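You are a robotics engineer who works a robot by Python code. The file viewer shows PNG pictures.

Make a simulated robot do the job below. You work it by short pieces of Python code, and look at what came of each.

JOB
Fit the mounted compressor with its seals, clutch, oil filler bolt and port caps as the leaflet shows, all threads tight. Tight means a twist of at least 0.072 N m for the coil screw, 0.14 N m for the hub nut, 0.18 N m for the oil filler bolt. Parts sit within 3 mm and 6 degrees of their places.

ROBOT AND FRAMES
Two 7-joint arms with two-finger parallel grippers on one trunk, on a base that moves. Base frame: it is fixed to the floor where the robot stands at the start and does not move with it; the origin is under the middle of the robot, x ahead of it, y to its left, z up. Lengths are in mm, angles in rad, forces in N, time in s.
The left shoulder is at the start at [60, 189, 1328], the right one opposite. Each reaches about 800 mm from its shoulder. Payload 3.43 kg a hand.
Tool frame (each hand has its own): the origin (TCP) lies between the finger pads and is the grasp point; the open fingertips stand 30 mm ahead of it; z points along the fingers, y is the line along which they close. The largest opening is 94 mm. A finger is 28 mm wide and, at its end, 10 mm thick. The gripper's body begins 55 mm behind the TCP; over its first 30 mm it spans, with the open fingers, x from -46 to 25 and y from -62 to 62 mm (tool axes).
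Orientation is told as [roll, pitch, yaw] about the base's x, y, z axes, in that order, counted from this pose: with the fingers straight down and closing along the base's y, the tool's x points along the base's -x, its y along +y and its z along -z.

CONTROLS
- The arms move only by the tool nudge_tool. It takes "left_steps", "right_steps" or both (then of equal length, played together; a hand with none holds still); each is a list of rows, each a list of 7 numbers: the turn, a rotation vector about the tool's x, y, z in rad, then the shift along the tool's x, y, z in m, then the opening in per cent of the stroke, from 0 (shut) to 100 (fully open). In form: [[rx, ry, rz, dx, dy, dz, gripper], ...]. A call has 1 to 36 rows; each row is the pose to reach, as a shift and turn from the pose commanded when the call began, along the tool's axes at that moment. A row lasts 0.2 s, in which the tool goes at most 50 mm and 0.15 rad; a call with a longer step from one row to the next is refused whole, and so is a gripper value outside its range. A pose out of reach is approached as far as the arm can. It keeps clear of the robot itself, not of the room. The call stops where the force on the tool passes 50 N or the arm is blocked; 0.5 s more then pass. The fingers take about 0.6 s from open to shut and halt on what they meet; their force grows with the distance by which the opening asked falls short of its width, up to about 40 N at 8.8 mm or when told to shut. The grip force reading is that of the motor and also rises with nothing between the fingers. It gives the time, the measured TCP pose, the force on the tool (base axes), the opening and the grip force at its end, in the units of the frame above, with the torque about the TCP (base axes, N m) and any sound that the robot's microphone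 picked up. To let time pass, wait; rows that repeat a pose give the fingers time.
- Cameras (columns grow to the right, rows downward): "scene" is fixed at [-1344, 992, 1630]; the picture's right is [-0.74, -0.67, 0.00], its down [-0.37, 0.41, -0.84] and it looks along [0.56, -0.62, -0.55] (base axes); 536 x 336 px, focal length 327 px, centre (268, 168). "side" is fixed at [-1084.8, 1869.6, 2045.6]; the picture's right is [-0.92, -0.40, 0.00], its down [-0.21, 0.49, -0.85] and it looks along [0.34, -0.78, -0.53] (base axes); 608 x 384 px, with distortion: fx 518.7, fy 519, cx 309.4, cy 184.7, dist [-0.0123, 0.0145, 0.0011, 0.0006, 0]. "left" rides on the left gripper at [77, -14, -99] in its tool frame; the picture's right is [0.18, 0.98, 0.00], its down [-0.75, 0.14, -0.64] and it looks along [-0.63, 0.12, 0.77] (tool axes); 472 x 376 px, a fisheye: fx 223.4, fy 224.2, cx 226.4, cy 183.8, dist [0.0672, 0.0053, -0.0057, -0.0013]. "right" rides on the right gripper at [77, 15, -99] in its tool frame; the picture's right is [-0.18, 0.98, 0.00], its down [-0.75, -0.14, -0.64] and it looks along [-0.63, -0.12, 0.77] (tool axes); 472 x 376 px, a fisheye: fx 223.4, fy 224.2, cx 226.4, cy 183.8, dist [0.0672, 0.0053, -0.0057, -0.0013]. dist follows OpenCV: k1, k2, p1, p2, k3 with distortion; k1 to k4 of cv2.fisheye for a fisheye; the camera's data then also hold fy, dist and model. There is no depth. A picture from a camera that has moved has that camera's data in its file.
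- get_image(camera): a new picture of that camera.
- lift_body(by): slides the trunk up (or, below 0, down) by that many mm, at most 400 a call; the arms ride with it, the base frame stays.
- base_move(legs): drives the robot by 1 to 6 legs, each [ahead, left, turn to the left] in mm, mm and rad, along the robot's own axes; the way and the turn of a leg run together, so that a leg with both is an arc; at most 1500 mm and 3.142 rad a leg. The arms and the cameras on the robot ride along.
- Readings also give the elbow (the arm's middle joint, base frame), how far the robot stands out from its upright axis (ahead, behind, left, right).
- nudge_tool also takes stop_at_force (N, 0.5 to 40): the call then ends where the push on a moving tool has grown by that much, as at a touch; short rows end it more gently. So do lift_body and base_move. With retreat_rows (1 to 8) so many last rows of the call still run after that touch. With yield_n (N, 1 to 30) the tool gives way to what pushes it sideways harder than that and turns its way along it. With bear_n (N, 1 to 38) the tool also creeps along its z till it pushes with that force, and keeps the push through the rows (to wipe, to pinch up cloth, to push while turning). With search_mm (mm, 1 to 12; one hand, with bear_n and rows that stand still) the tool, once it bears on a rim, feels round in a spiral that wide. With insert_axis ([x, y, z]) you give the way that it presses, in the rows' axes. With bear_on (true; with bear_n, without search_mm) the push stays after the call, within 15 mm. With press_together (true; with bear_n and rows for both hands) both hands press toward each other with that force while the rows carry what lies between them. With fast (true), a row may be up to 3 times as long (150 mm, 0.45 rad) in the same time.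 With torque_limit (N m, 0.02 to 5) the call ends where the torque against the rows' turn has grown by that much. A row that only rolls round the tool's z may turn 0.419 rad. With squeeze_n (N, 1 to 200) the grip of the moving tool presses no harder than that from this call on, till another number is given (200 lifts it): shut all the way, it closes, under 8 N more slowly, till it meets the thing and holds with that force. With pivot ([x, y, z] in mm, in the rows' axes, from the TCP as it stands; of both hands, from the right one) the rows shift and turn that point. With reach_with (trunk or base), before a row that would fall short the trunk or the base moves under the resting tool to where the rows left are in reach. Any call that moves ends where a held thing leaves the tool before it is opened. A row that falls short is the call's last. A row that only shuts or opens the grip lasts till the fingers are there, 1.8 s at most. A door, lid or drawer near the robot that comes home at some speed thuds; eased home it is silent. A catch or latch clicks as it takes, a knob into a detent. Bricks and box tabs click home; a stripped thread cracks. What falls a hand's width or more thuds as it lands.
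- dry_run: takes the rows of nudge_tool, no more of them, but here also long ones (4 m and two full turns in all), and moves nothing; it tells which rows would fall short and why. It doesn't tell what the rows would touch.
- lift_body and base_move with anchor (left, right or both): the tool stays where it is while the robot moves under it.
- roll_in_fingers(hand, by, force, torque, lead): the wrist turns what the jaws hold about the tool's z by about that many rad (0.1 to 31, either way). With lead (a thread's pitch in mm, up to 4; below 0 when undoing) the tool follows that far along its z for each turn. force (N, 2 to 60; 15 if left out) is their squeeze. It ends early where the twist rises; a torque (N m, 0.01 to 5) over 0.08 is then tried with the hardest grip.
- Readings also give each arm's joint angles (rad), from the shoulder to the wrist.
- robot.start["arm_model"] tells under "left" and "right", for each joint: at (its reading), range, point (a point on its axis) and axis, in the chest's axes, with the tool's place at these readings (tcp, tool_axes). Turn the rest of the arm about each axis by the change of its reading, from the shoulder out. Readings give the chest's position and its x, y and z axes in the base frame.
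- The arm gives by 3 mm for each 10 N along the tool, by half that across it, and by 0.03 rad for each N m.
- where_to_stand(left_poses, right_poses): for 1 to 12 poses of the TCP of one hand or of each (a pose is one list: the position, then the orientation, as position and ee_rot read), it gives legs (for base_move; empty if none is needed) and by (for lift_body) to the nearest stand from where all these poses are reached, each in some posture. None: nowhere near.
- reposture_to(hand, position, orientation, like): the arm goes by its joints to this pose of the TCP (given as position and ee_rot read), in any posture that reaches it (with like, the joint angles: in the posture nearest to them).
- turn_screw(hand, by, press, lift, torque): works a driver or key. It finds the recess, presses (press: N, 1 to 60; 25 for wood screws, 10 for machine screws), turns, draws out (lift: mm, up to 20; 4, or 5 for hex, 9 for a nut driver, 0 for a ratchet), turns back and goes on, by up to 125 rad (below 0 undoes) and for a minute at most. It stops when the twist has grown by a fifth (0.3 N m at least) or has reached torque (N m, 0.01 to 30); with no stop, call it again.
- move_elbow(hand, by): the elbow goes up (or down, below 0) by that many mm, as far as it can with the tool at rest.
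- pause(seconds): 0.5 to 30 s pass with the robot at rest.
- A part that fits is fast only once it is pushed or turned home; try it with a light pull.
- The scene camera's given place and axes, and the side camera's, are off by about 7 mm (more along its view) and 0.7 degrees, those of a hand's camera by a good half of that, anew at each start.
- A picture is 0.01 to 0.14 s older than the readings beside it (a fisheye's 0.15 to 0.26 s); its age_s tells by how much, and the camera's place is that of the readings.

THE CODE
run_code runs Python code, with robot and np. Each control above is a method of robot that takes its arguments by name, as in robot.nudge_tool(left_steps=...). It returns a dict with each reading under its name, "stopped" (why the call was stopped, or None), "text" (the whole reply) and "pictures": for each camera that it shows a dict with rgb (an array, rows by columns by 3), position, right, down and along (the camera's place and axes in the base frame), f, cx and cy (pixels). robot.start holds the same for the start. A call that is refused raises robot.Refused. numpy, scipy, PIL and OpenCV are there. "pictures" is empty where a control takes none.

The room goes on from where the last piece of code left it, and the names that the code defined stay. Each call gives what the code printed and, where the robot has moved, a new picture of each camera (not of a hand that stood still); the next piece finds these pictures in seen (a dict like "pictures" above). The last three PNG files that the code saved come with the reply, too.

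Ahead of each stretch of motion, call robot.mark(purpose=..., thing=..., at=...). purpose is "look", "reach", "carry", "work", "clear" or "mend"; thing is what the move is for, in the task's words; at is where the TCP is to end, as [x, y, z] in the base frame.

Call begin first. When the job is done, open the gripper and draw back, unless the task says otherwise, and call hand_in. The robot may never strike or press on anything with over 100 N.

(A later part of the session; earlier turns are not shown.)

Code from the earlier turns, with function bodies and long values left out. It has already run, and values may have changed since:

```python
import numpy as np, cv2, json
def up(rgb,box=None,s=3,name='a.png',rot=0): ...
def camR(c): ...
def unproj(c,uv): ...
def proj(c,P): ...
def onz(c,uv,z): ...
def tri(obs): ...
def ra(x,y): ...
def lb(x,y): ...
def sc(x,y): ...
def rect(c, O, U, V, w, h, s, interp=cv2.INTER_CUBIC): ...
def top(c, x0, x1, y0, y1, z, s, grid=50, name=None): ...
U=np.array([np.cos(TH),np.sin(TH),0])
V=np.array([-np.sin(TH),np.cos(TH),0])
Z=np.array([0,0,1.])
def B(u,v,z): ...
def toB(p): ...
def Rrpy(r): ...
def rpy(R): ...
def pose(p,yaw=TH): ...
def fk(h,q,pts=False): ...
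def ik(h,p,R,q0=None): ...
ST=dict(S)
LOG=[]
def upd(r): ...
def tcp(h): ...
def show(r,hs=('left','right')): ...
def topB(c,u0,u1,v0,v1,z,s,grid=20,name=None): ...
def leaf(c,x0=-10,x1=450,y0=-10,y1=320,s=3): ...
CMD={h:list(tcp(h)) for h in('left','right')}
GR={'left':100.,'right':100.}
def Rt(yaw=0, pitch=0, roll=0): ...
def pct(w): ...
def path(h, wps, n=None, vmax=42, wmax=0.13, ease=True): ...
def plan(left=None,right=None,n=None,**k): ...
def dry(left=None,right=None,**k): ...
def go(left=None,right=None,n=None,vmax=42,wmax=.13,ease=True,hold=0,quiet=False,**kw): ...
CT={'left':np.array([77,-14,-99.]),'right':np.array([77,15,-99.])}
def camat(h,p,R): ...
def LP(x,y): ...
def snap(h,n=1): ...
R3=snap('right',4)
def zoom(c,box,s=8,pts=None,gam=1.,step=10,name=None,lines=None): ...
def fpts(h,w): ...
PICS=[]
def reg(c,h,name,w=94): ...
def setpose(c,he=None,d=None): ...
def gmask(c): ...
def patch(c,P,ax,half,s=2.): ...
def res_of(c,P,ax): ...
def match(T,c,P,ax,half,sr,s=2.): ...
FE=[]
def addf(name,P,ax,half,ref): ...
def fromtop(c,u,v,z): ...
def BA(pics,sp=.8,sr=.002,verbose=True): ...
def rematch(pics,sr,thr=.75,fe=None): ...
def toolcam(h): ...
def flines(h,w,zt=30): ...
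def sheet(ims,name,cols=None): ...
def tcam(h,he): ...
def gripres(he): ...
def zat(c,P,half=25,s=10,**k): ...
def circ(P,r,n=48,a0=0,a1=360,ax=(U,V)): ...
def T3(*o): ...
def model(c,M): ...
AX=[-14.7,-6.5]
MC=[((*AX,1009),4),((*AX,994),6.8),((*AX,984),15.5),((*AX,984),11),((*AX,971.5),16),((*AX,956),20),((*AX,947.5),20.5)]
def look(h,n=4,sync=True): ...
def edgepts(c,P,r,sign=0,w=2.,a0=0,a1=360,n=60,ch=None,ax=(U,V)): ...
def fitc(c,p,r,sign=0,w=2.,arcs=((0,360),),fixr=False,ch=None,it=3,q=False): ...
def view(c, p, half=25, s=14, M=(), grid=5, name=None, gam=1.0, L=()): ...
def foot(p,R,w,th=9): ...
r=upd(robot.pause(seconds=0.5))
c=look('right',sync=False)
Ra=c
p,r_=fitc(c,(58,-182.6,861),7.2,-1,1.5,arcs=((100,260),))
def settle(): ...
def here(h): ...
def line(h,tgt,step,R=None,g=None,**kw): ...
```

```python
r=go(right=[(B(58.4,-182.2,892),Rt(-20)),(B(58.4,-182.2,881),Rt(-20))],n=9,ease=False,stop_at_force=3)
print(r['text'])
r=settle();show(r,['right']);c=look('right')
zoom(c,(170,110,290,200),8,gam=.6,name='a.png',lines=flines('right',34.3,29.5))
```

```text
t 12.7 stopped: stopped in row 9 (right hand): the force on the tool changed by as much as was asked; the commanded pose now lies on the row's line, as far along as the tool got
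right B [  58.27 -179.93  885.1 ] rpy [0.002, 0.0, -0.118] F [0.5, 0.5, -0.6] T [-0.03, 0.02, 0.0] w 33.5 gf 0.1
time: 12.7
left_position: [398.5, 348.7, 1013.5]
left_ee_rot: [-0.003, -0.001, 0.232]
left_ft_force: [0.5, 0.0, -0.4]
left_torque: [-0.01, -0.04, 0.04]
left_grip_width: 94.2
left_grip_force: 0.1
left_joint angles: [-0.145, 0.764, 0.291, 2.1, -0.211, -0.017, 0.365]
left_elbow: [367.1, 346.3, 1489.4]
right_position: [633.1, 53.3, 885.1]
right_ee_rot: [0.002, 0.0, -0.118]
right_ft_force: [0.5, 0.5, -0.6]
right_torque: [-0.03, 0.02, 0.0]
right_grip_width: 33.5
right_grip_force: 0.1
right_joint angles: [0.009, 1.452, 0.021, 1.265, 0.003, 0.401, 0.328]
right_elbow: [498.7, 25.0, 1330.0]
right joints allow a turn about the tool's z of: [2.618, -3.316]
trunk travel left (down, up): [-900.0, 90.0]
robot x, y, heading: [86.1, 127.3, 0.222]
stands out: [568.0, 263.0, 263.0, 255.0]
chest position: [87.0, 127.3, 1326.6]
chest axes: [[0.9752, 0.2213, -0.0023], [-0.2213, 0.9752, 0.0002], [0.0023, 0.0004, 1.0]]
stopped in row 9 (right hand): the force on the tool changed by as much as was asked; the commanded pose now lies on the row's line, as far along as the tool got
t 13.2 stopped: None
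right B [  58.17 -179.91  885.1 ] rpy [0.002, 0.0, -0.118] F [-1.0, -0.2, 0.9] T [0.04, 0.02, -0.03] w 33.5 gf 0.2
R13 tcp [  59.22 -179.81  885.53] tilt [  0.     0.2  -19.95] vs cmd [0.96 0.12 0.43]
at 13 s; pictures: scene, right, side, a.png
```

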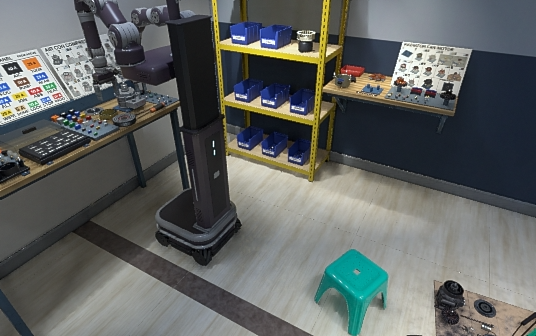

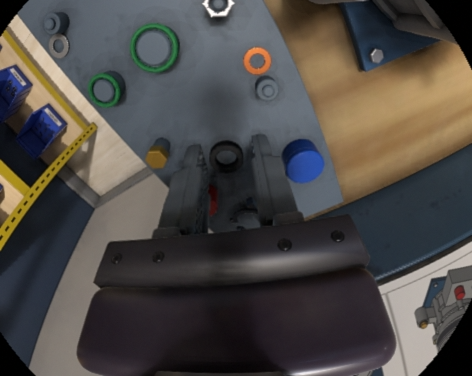

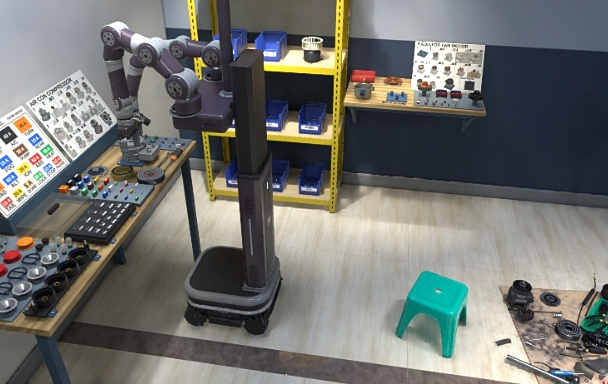

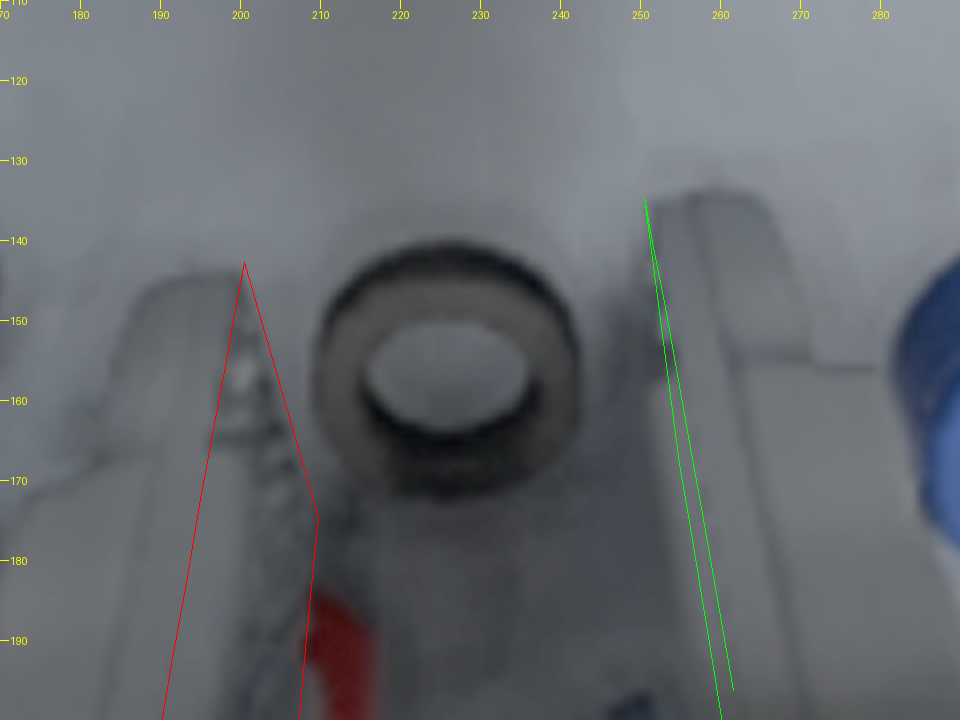

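```python
Rb=c
p2,r2=fitc(c,(58.4,-181.2,855),11.3,1,1.5,arcs=((110,220),),fixr=True)
p,r_=fitc(c,(58.4,-181.2,860),7,-1,1.5,arcs=((80,250),),fixr=True)
def intool(c,p): return c['tR'].T@(B(*p)-c['tp'])
print(intool(c,p2),intool(c,p))
view(c,(58,-181.2,860),20,20,M=[(p,7),(p,11.3),((p[0],p[1],855),11.3),((p[0],p[1],855),7)],name='a.png',gam=.6)
```

```text
circle [  57.3  -181.23  855.  ] r 11.30 n 22 mad 0.07
circle [  57.92 -181.36  860.  ] r 7.00 n 34 mad 0.11
[ 1.23 -1.99 30.54] [ 0.61 -1.9  25.53]
at 13 s; pictures: a.png
```

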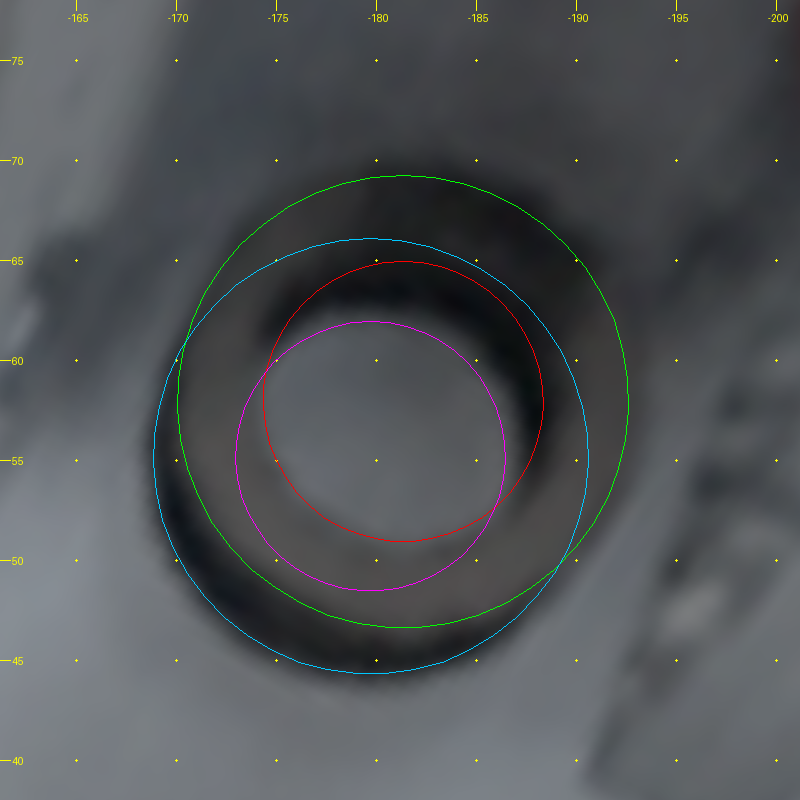

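```python
def grip(h,g,n=1,**kw):
    r=upd(robot.nudge_tool(**{h+'_steps':[[0,0,0,0,0,0,float(g)]]*n},**kw));GR[h]=g;show(r,[h]);return r
r=go(right=[(B(58.3,-181.0,887.0),Rt(-20),pct(30))],n=1,quiet=True)
r=grip('right',0,squeeze_n=15)
print(r['text'].split('\n')[-3:])
if ST['right_grip_width']>15:
    robot.mark(purpose='carry',thing='shaft seal',at=B(*AX,1015).tolist())
    r=go(right=[(B(58,-181,930),Rt(-20)),(B(35,-130,1030),Rt(-20)),(B(-5,-35,1058),Rt(-20)),(B(AX[0],AX[1],1047),Rt(-20))])
    settle();c=look('right');cl=look('left')
    zoom(c,(170,90,290,200),8,gam=.6,name='a.png',lines=model(c,MC[:4]))
    zat(cl,B(*AX,1005),40,10,name='b.png',lines=model(cl,MC[:4]),gam=.7)
```

```text
t 14.9 stopped: None
right B [  58.36 -181.29  887.  ] rpy [-0.002, 0.001, -0.117] F [-0.1, 0.1, -0.5] T [0.02, -0.05, 0.02] w 21.6 gf 12.3
['stands out: [568.0, 263.0, 263.0, 255.0]', 'chest position: [87.0, 127.3, 1326.6]', 'chest axes: [[0.9752, 0.2213, -0.0023], [-0.2213, 0.9752, 0.0002], [0.0023, 0.0003, 1.0]]']
right meas-target [ 3.82  3.52 -0.4 ]
t 17.4 stopped: None
right B [ -10.88   -2.98 1046.6 ] rpy [-0.003, 0.001, -0.12] F [0.0, 0.9, 0.4] T [0.01, 0.0, -0.01] w 21.6 gf 11.7
R14 tcp [ -11.5    -5.04 1046.5 ] tilt [ -0.16   0.03 -20.16] vs cmd [ 3.2   1.46 -0.5 ]
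L15 tcp [-100.78  160.79 1014.49] tilt [-0.28 -0.04 -0.08] vs cmd [0.06 1.76 0.98]
at 18 s; pictures: scene, right, side, a.png, b.png
```

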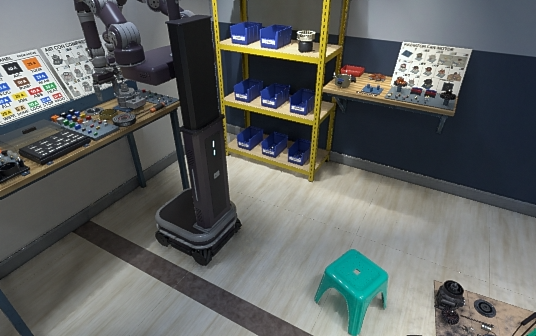

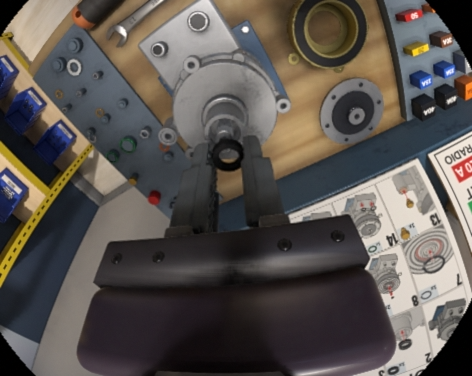

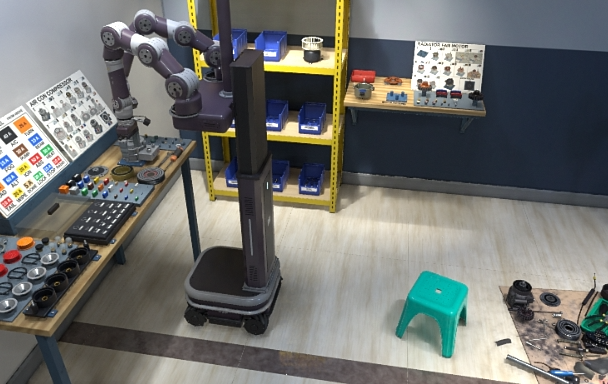

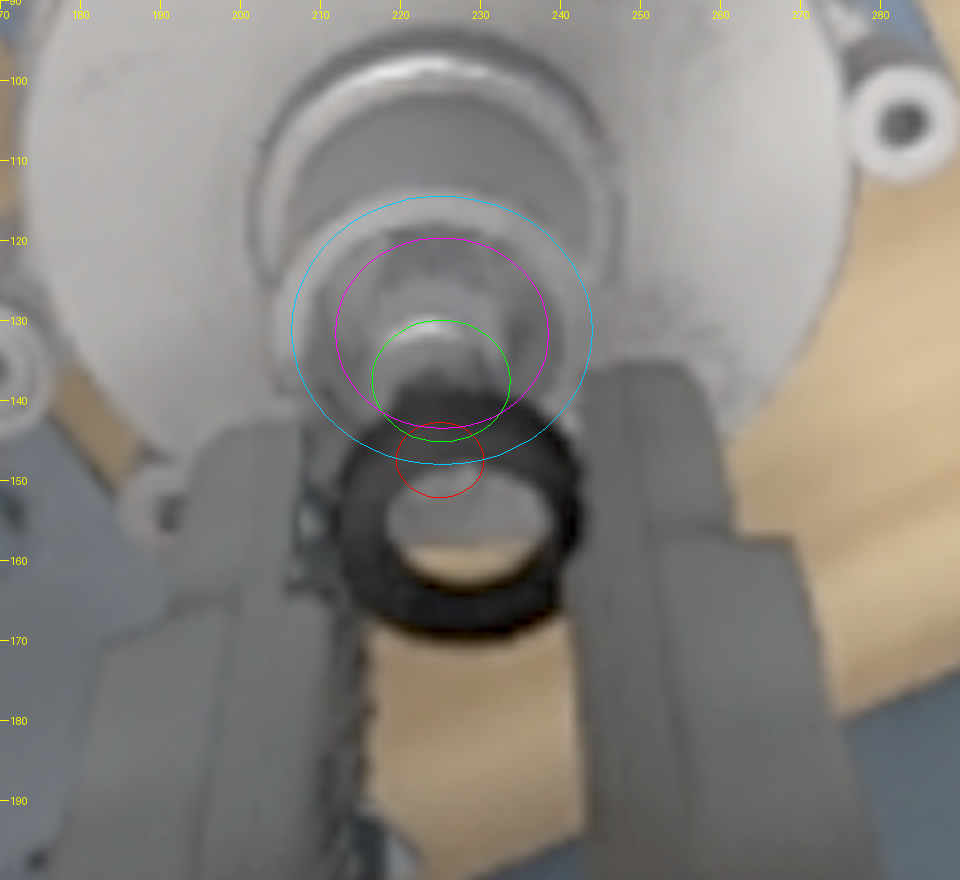

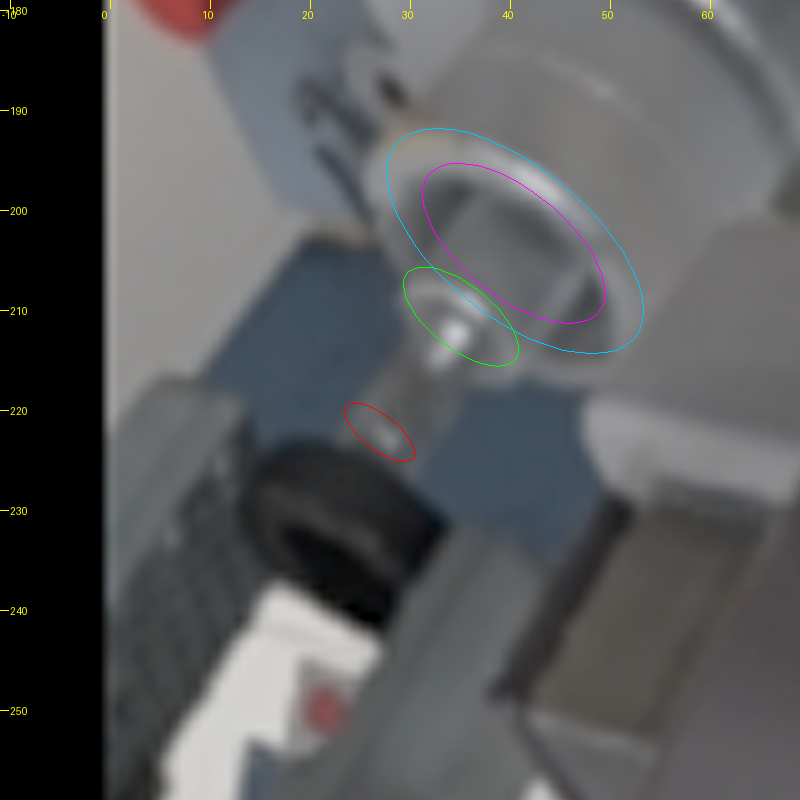

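```python
Rc=c;Lc=cl
pl,_=fitc(c,(5.5,49.5,947.5),6.3,-1,2);pl2,_=fitc(c,pl,2.3,1,1.2)
pf,_=fitc(c,(-71.5,-7.4,947.5),2.3,1,2)
pb,_=fitc(c,(*AX,947.5),20.7,-0,2,arcs=((90,240),))
pn,rn=fitc(c,(*AX,984.5),16.5,-1,2,arcs=((90,230),))
pi_,ri=fitc(c,(*AX,984.5),12,1,2,arcs=((80,250),))
zs=c['tp'][2]-31.5
ps,rs=fitc(c,(-12,-5,zs),11.3,1,2,arcs=((115,205),),fixr=True)
ps2,rs=fitc(c,(-12,-5,zs+5),11.3,1,2,arcs=((-70,20),),fixr=True)
ps3,rs=fitc(c,(-12,-5,zs+5),7,-1,2,arcs=((100,220),),fixr=True)
ps4,rs=fitc(c,(-12,-5,zs),7,-1,2,arcs=((-70,30),),fixr=True)
view(c,(-14,-6,984.5),45,11,M=[(pn,rn),(pi_,ri),(pb,20.7)],name='a.png',gam=.8)
view(c,(-14,-6,947.5),90,6,name='b.png',grid=10)
```

```text
circle [  3.56  46.1  947.5 ] r 7.03 n 72 mad 0.12
circle [  3.78  46.01 947.5 ] r 3.00 n 72 mad 0.09
circle [-71.74  -7.83 947.5 ] r 3.16 n 72 mad 0.09
circle [-16.15  -6.33 947.5 ] r 20.50 n 30 mad 0.14
circle [-15.12  -7.29 984.5 ] r 16.45 n 28 mad 0.03
circle [-14.95  -7.55 984.5 ] r 13.32 n 34 mad 0.09
circle [ -13.21   -4.79 1015.  ] r 11.30 n 18 mad 0.12
circle [ -11.86   -5.51 1020.  ] r 11.30 n 18 mad 0.10
circle [ -12.67   -5.01 1020.  ] r 7.00 n 24 mad 0.09
circle [ -11.78   -5.51 1015.  ] r 7.00 n 20 mad 0.04
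at 18 s; pictures: a.png, b.png
```

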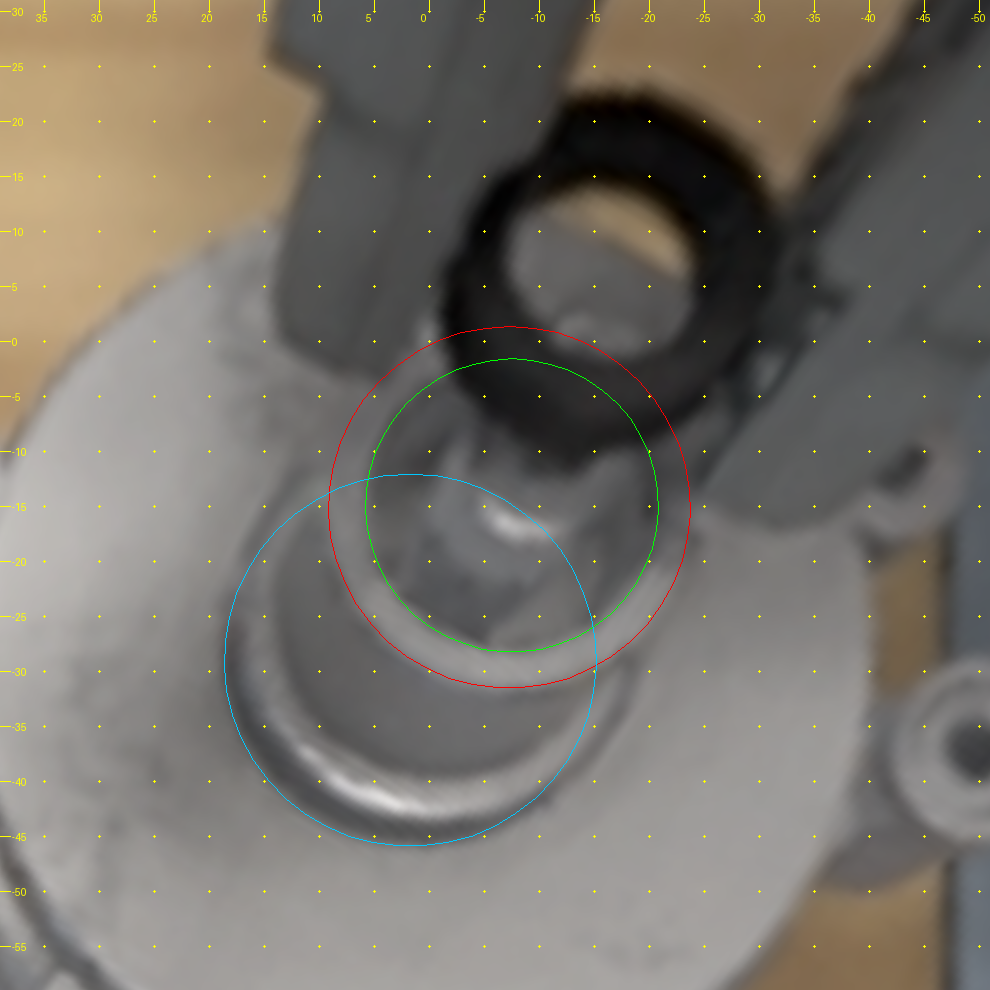

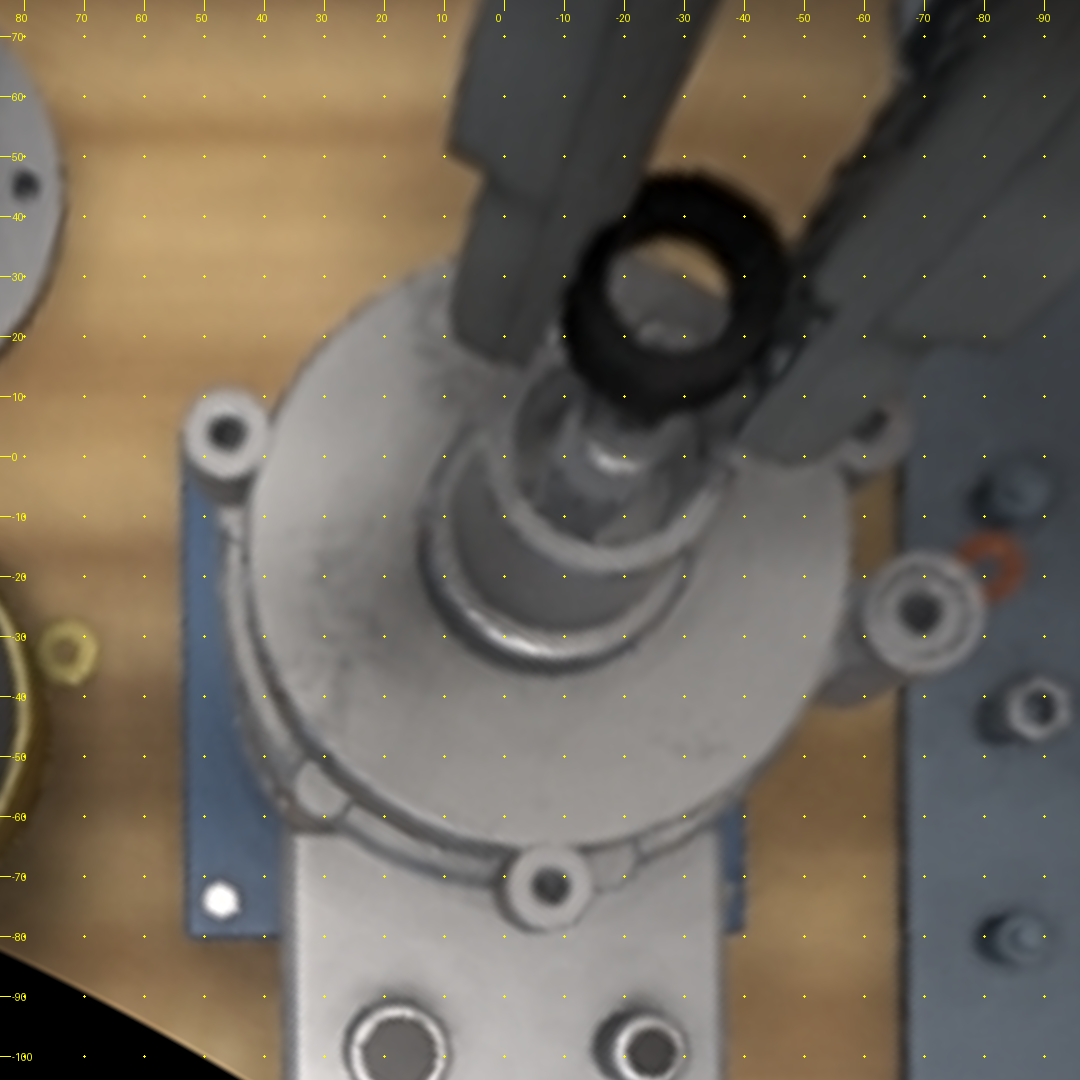

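```python
def rel(h,du=0,dv=0,dz=0): return CMD[h][0]+du*U+dv*V+dz*Z
r=go(right=[(rel('right',-2.75,-2.2,-4),Rt(-20)),(rel('right',-2.75,-2.2,-18),Rt(-20))],n=4,ease=False,stop_at_force=4)
settle();c=look('right');cl=look('left')
zs=c['tp'][2]-31.5
pn,rn=fitc(c,(-15,-7.4,984.5),16.5,-1,2,arcs=((90,230),),fixr=True)
pf,_=fitc(c,(-71.5,-7.4,947.5),3,1,2);pl,_=fitc(c,(4,46,947.5),3,1,2)
ps,rs=fitc(c,(-15,-7,zs),11.5,1,2,arcs=((115,205),),fixr=True)
ps2,rs=fitc(c,(-15,-7,zs+5.5),11.5,1,2,arcs=((-70,20),),fixr=True)
zoom(c,(190,110,270,190),11,gam=.6,name='a.png',lines=model(c,[((*pn[:2],z),r) for z,r in((1010,4),(993.5,7),(984.5,16.5))]))
zat(cl,B(*AX,1000),36,11,name='b.png',gam=.7)
```

```text
right meas-target [-2.44 -2.07  1.9 ]
t 19.1 stopped: None
right B [ -16.69   -9.31 1030.4 ] rpy [0.002, -0.003, -0.121] F [1.0, 0.4, -0.1] T [-0.02, 0.01, 0.03] w 21.6 gf 12.3
R16 tcp [ -17.37   -8.45 1030.32] tilt [  0.14  -0.26 -20.17] vs cmd [-3.12 -1.21  1.82]
L17 tcp [-100.78  160.79 1014.49] tilt [-0.28 -0.04 -0.08] vs cmd [-0.  0. -0.]
circle [-15.82  -6.4  984.5 ] r 16.50 n 28 mad 0.08
circle [-72.62  -6.72 947.5 ] r 3.13 n 72 mad 0.06
circle [  2.95  47.24 947.5 ] r 2.83 n 72 mad 0.10
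circle [-18.6   -8.27 998.82] r 11.50 n 18 mad 0.05
circle [ -17.99   -8.49 1004.32] r 11.50 n 18 mad 0.10
at 20 s; pictures: scene, right, side, a.png, b.png
```

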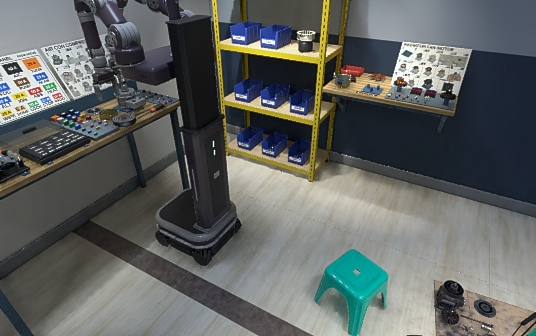

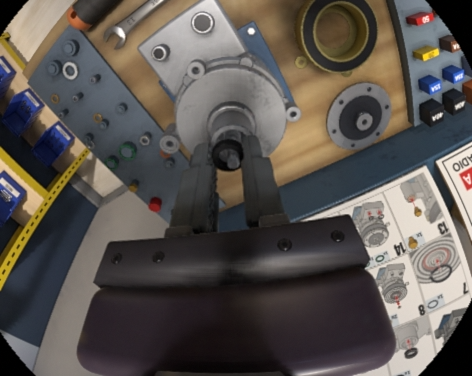

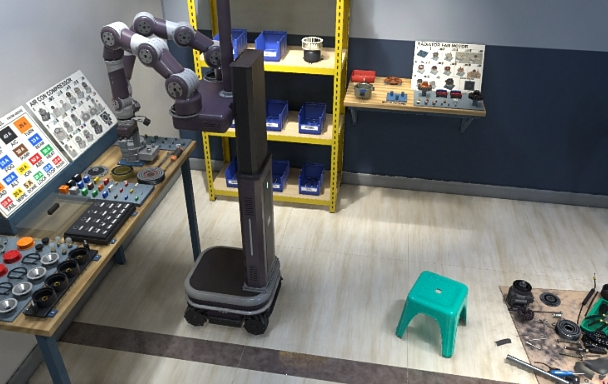

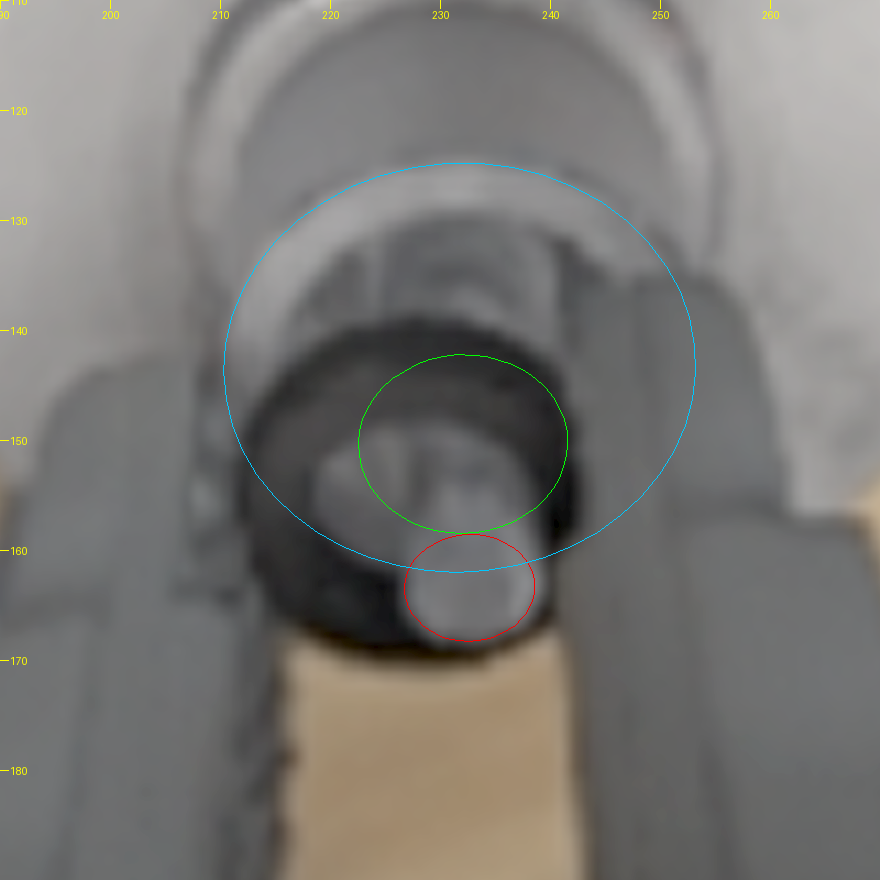

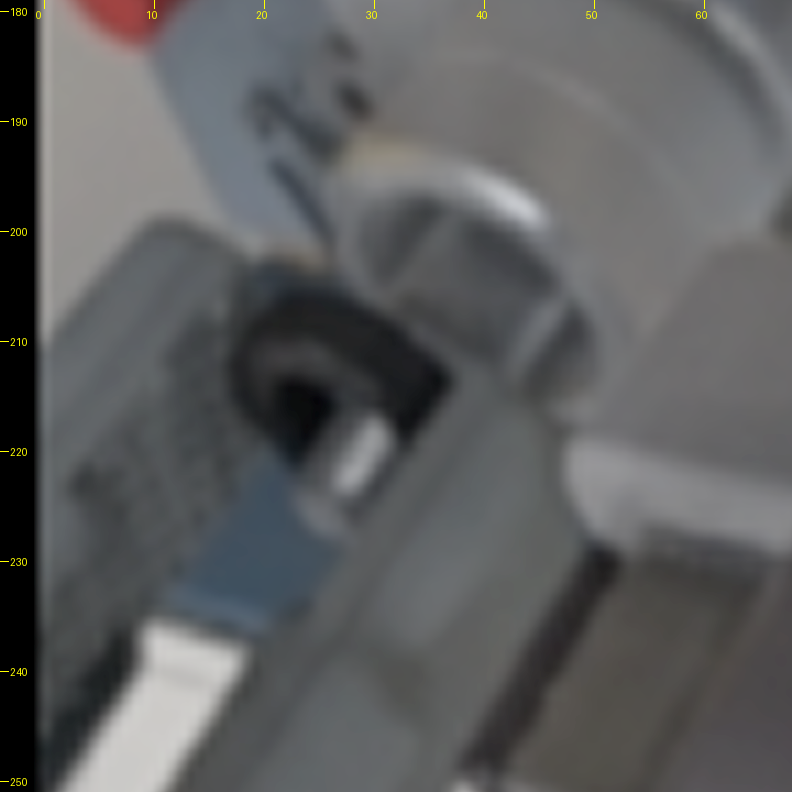

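```python
r=go(right=[(rel('right',2.4,1.9,-1),None),(rel('right',2.4,1.9,-3.5),None)],n=2,ease=False)
settle();c=look('right');cl=look('left')
zs=c['tp'][2]-31.5
pn,rn=fitc(c,(-15,-7.0,984.5),16.5,-1,2,arcs=((90,230),),fixr=True)
ps,rs=fitc(c,(-15,-7,zs),11.5,1,2,arcs=((115,205),),fixr=True)
ps2,rs=fitc(c,(-15,-7,zs+5.5),11.5,1,2,arcs=((-70,20),),fixr=True)
zoom(c,(190,110,270,190),11,gam=.6,name='a.png',lines=model(c,[((*pn[:2],z),r) for z,r in((1010,4),(993.5,7),(984.5,16.5))]))
```

```text
right meas-target [ 1.54  0.58 -0.02]
t 20.4 stopped: None
right B [ -13.43   -5.97 1026.8 ] rpy [0.002, -0.003, -0.121] F [-0.6, -1.1, 2.2] T [0.03, 0.02, -0.01] w 21.6 gf 12.4
R18 tcp [ -14.15   -7.05 1026.51] tilt [  0.13  -0.1  -20.18] vs cmd [ 0.83 -0.5  -0.31]
L19 tcp [-100.87  160.81 1014.39] tilt [-0.28 -0.04 -0.08] vs cmd [-0.1   0.02 -0.1 ]
circle [-15.96  -6.73 984.5 ] r 16.50 n 28 mad 0.06
circle [-15.42  -6.85 995.01] r 11.50 n 18 mad 0.08
circle [ -14.88   -7.15 1000.51] r 11.50 n 18 mad 0.09
at 21 s; pictures: scene, right, side, a.png
```

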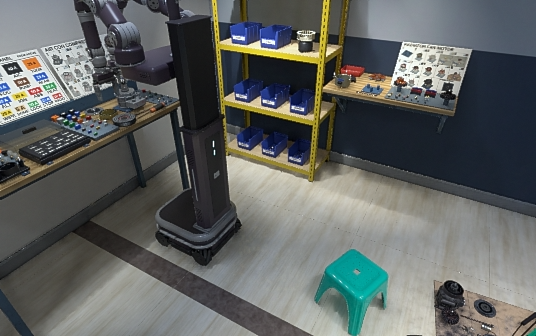

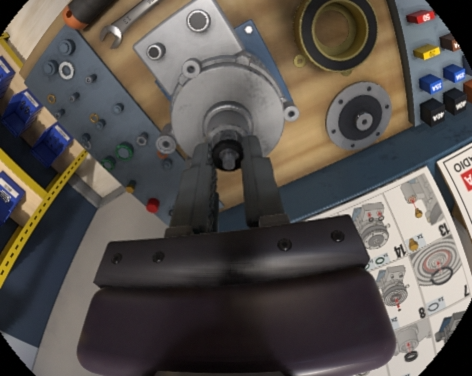

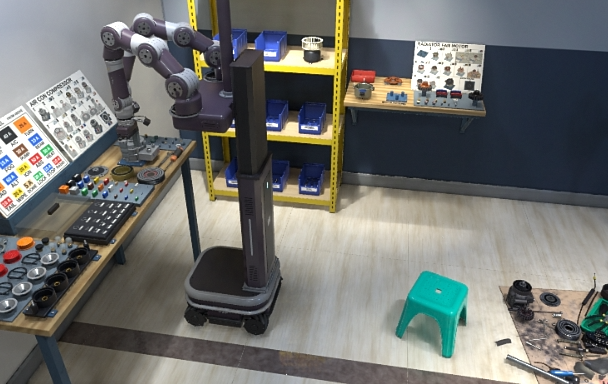

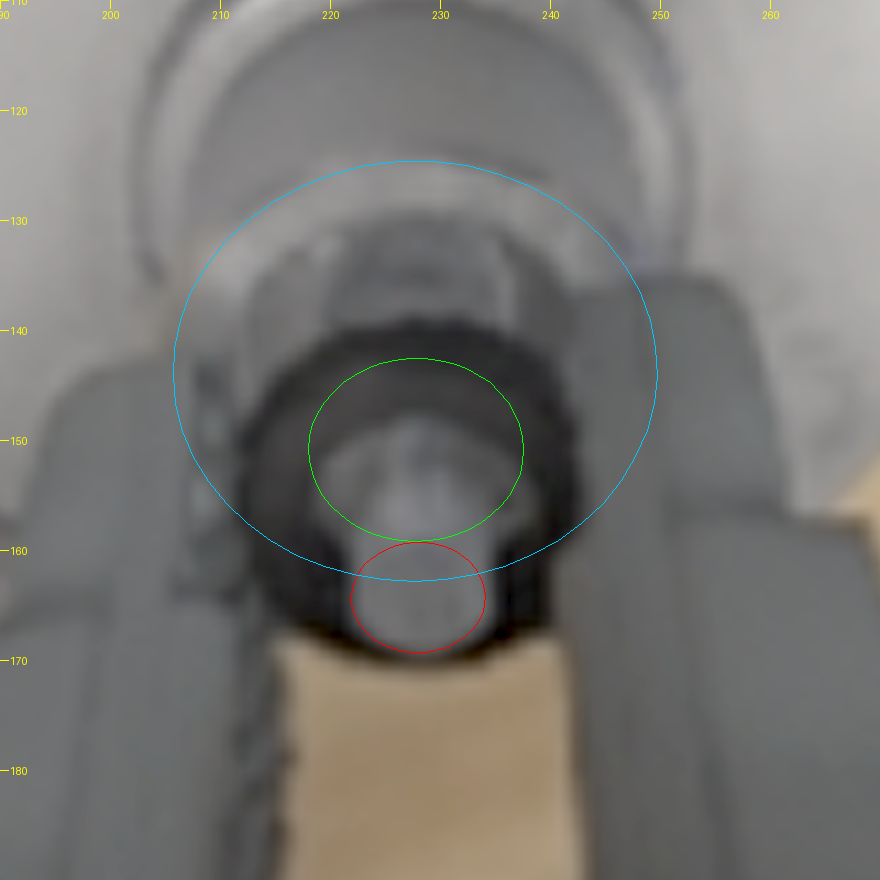

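```python
robot.mark(purpose='work',thing='shaft seal',at=B(*AX,1014).tolist())
r=line('right',rel('right',-0.2,0.1,-14),2.0,stop_at_force=5)
print(r['text'].split('\n')[-1])
r=settle();show(r,['right']);c=look('right');cl=look('left')
zoom(c,(190,110,270,190),11,gam=.6,name='a.png')
zat(cl,B(*AX,992),32,12,name='b.png',gam=.7)
```

```text
t 22.1 stopped: stopped in row 3 (right hand): the force on the tool changed by as much as was asked; the commanded pose now lies on the row's line, as far along as the tool got
right B [ -13.91   -6.27 1026.4 ] rpy [0.002, -0.003, -0.121] F [-0.1, -0.1, 0.3] T [0.01, -0.02, 0.0] w 21.6 gf 12.2
stopped in row 3 (right hand): the force on the tool changed by as much as was asked; the commanded pose now lies on the row's line, as far along as the tool got
t 22.6 stopped: None
right B [ -13.99   -6.15 1026.3 ] rpy [0.002, -0.003, -0.121] F [0.4, -0.9, 0.0] T [0.0, 0.02, 0.0] w 21.6 gf 11.9
R20 tcp [ -14.68   -7.24 1026.13] tilt [  0.12  -0.12 -20.17] vs cmd [-0.76 -0.97 -0.27]
L21 tcp [-100.78  160.79 1014.49] tilt [-0.28 -0.04 -0.08] vs cmd [ 0.1  -0.02  0.1 ]
at 23 s; pictures: scene, side, a.png, b.png
```

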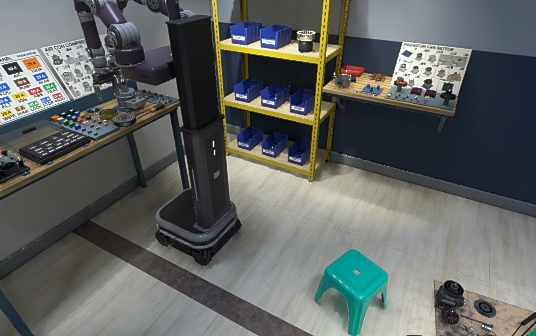

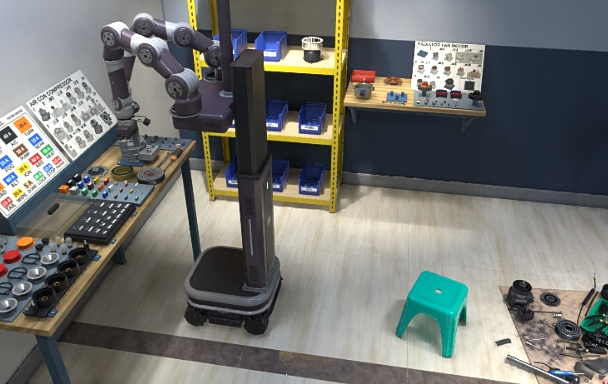

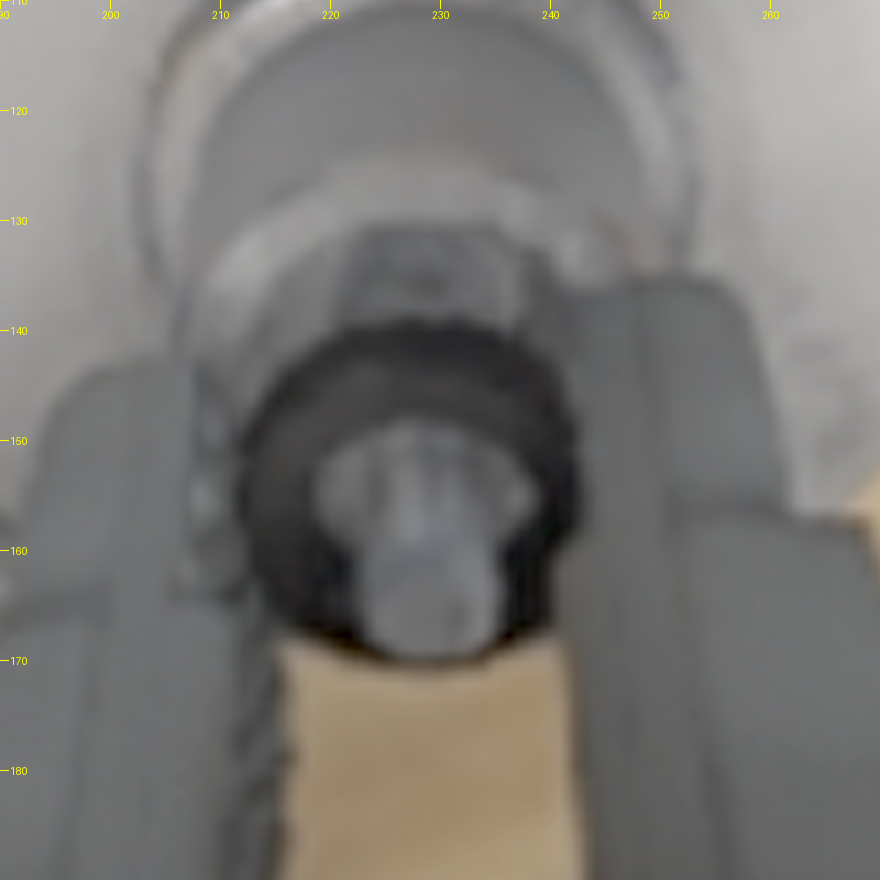

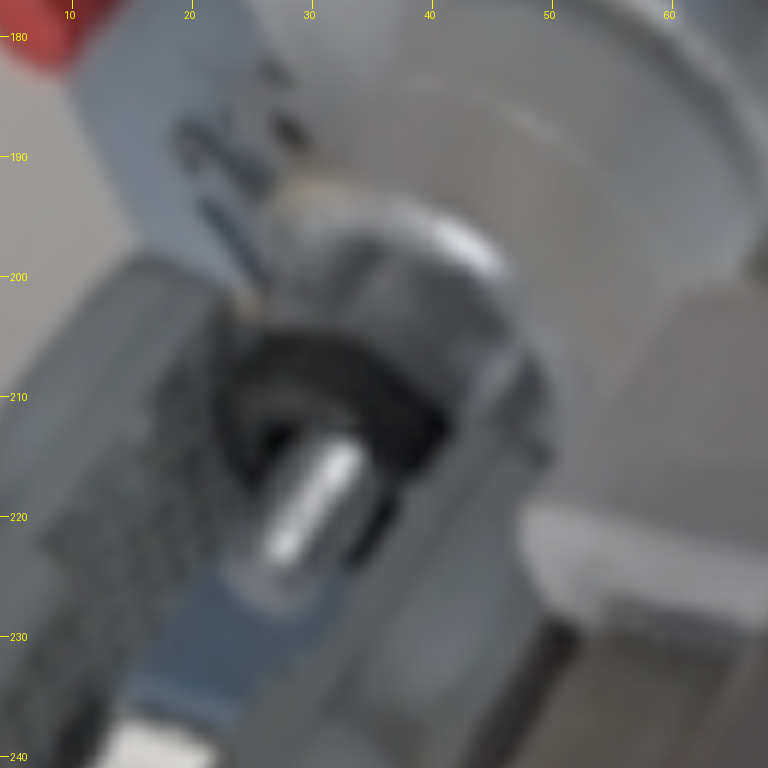

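```python
def act(h,rows,**kw):
    r=upd(robot.nudge_tool(**{h+'_steps':[list(map(float,x)) for x in rows]},**kw));GR[h]=rows[-1][6];CMD[h]=list(tcp(h));show(r,[h]);LOG.append(r)
    std={'time','trunk travel left (down, up)','robot x, y, heading','stands out','chest position','chest axes'}
    for l in r['text'].split('\n'):
        k=l.split(':')[0]
        if k not in std and not k.startswith(('left_','right_','left joints','right joints','stopped in')): print('  >',l)
    return r
r=act('right',[[0,0,0,0,0,0,0]]*3,bear_n=12,search_mm=3,squeeze_n=30)
c=look('right');cl=look('left')
sheet([zoom(c,(190,110,270,190),8,gam=.6),zat(cl,B(*AX,992),32,10,gam=.7)],'a.png')
```

```text
t 25.8 stopped: stopped in row 3 (right hand): it sank and bears again, or is held from two sides; the commanded pose is now the measured one
right B [ -13.47   -4.83 1016.  ] rpy [-0.003, 0.006, -0.119] F [-1.3, -0.6, -0.2] T [-0.01, 0.05, -0.04] w 21.8 gf 30.3
  > the right tool went since the first touch: [-0.3, 0.5, -8.7]
R22 tcp [ -14.09   -6.51 1017.44] tilt [ -0.12   0.22 -20.1 ] vs cmd [-0.62 -1.68  1.44]
L23 tcp [-100.68  160.87 1014.37] tilt [-0.27 -0.03 -0.07] vs cmd [ 0.1   0.09 -0.12]
at 26 s; pictures: scene, right, side, a.png
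```

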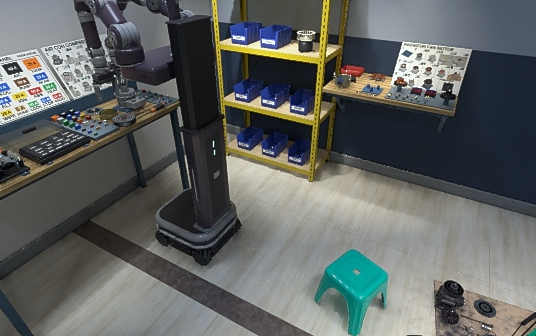

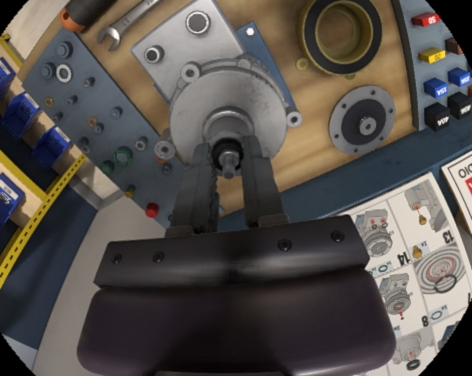

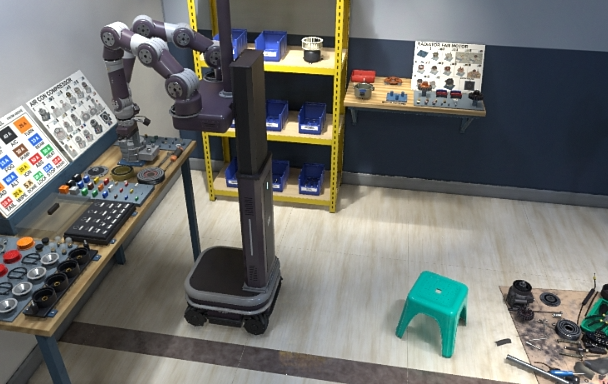

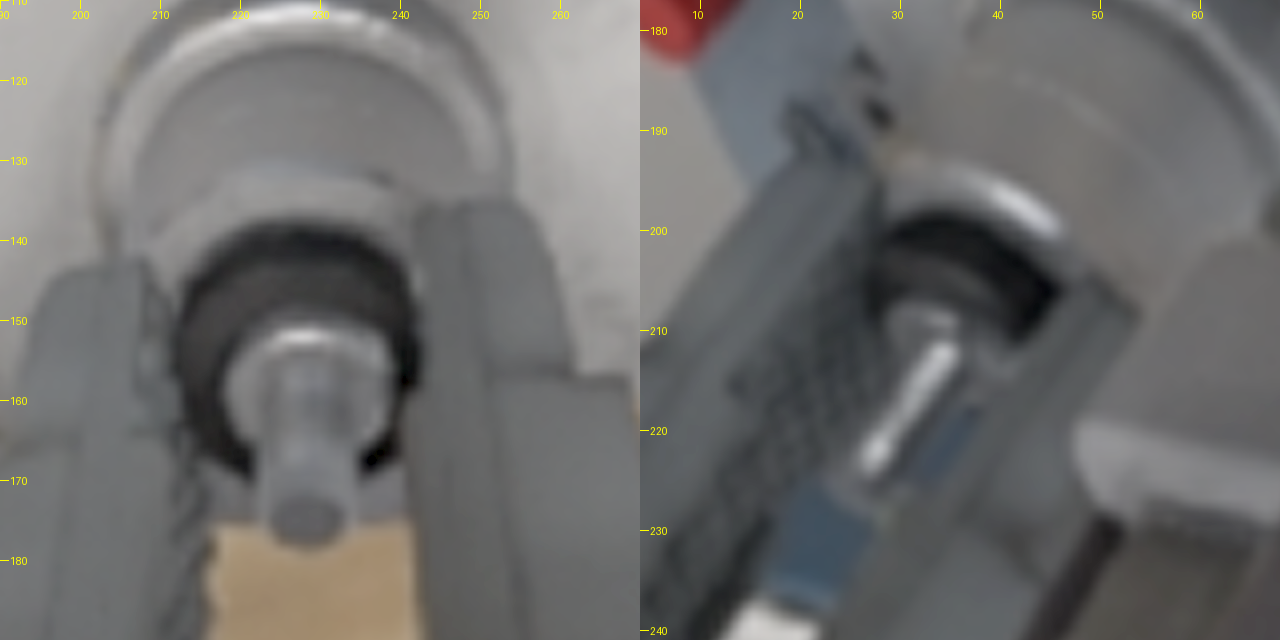

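```python
r=act('right',[[0,0,0,0,0,0,pct(28)],[0,0,0,0,0,-.004,pct(28)],[0,0,0,0,0,-.007,pct(28)]])
settle();c=look('right');cl=look('left')
sheet([zoom(c,(190,110,270,190),8,gam=.6),zat(cl,B(*AX,992),32,10,gam=.7)],'a.png')
```

```text
t 26.9 stopped: None
right B [ -13.57   -4.81 1023.9 ] rpy [-0.003, 0.004, -0.119] F [0.4, 0.8, -0.3] T [0.0, -0.04, 0.0] w 28.3 gf 0.0
R24 tcp [ -14.59   -6.14 1023.43] tilt [ -0.16   0.23 -20.17] vs cmd [-1.02 -1.33 -0.47]
L25 tcp [-100.79  160.8  1014.48] tilt [-0.27 -0.04 -0.08] vs cmd [-0.11 -0.08  0.11]
at 27 s; pictures: scene, right, side, a.png
```

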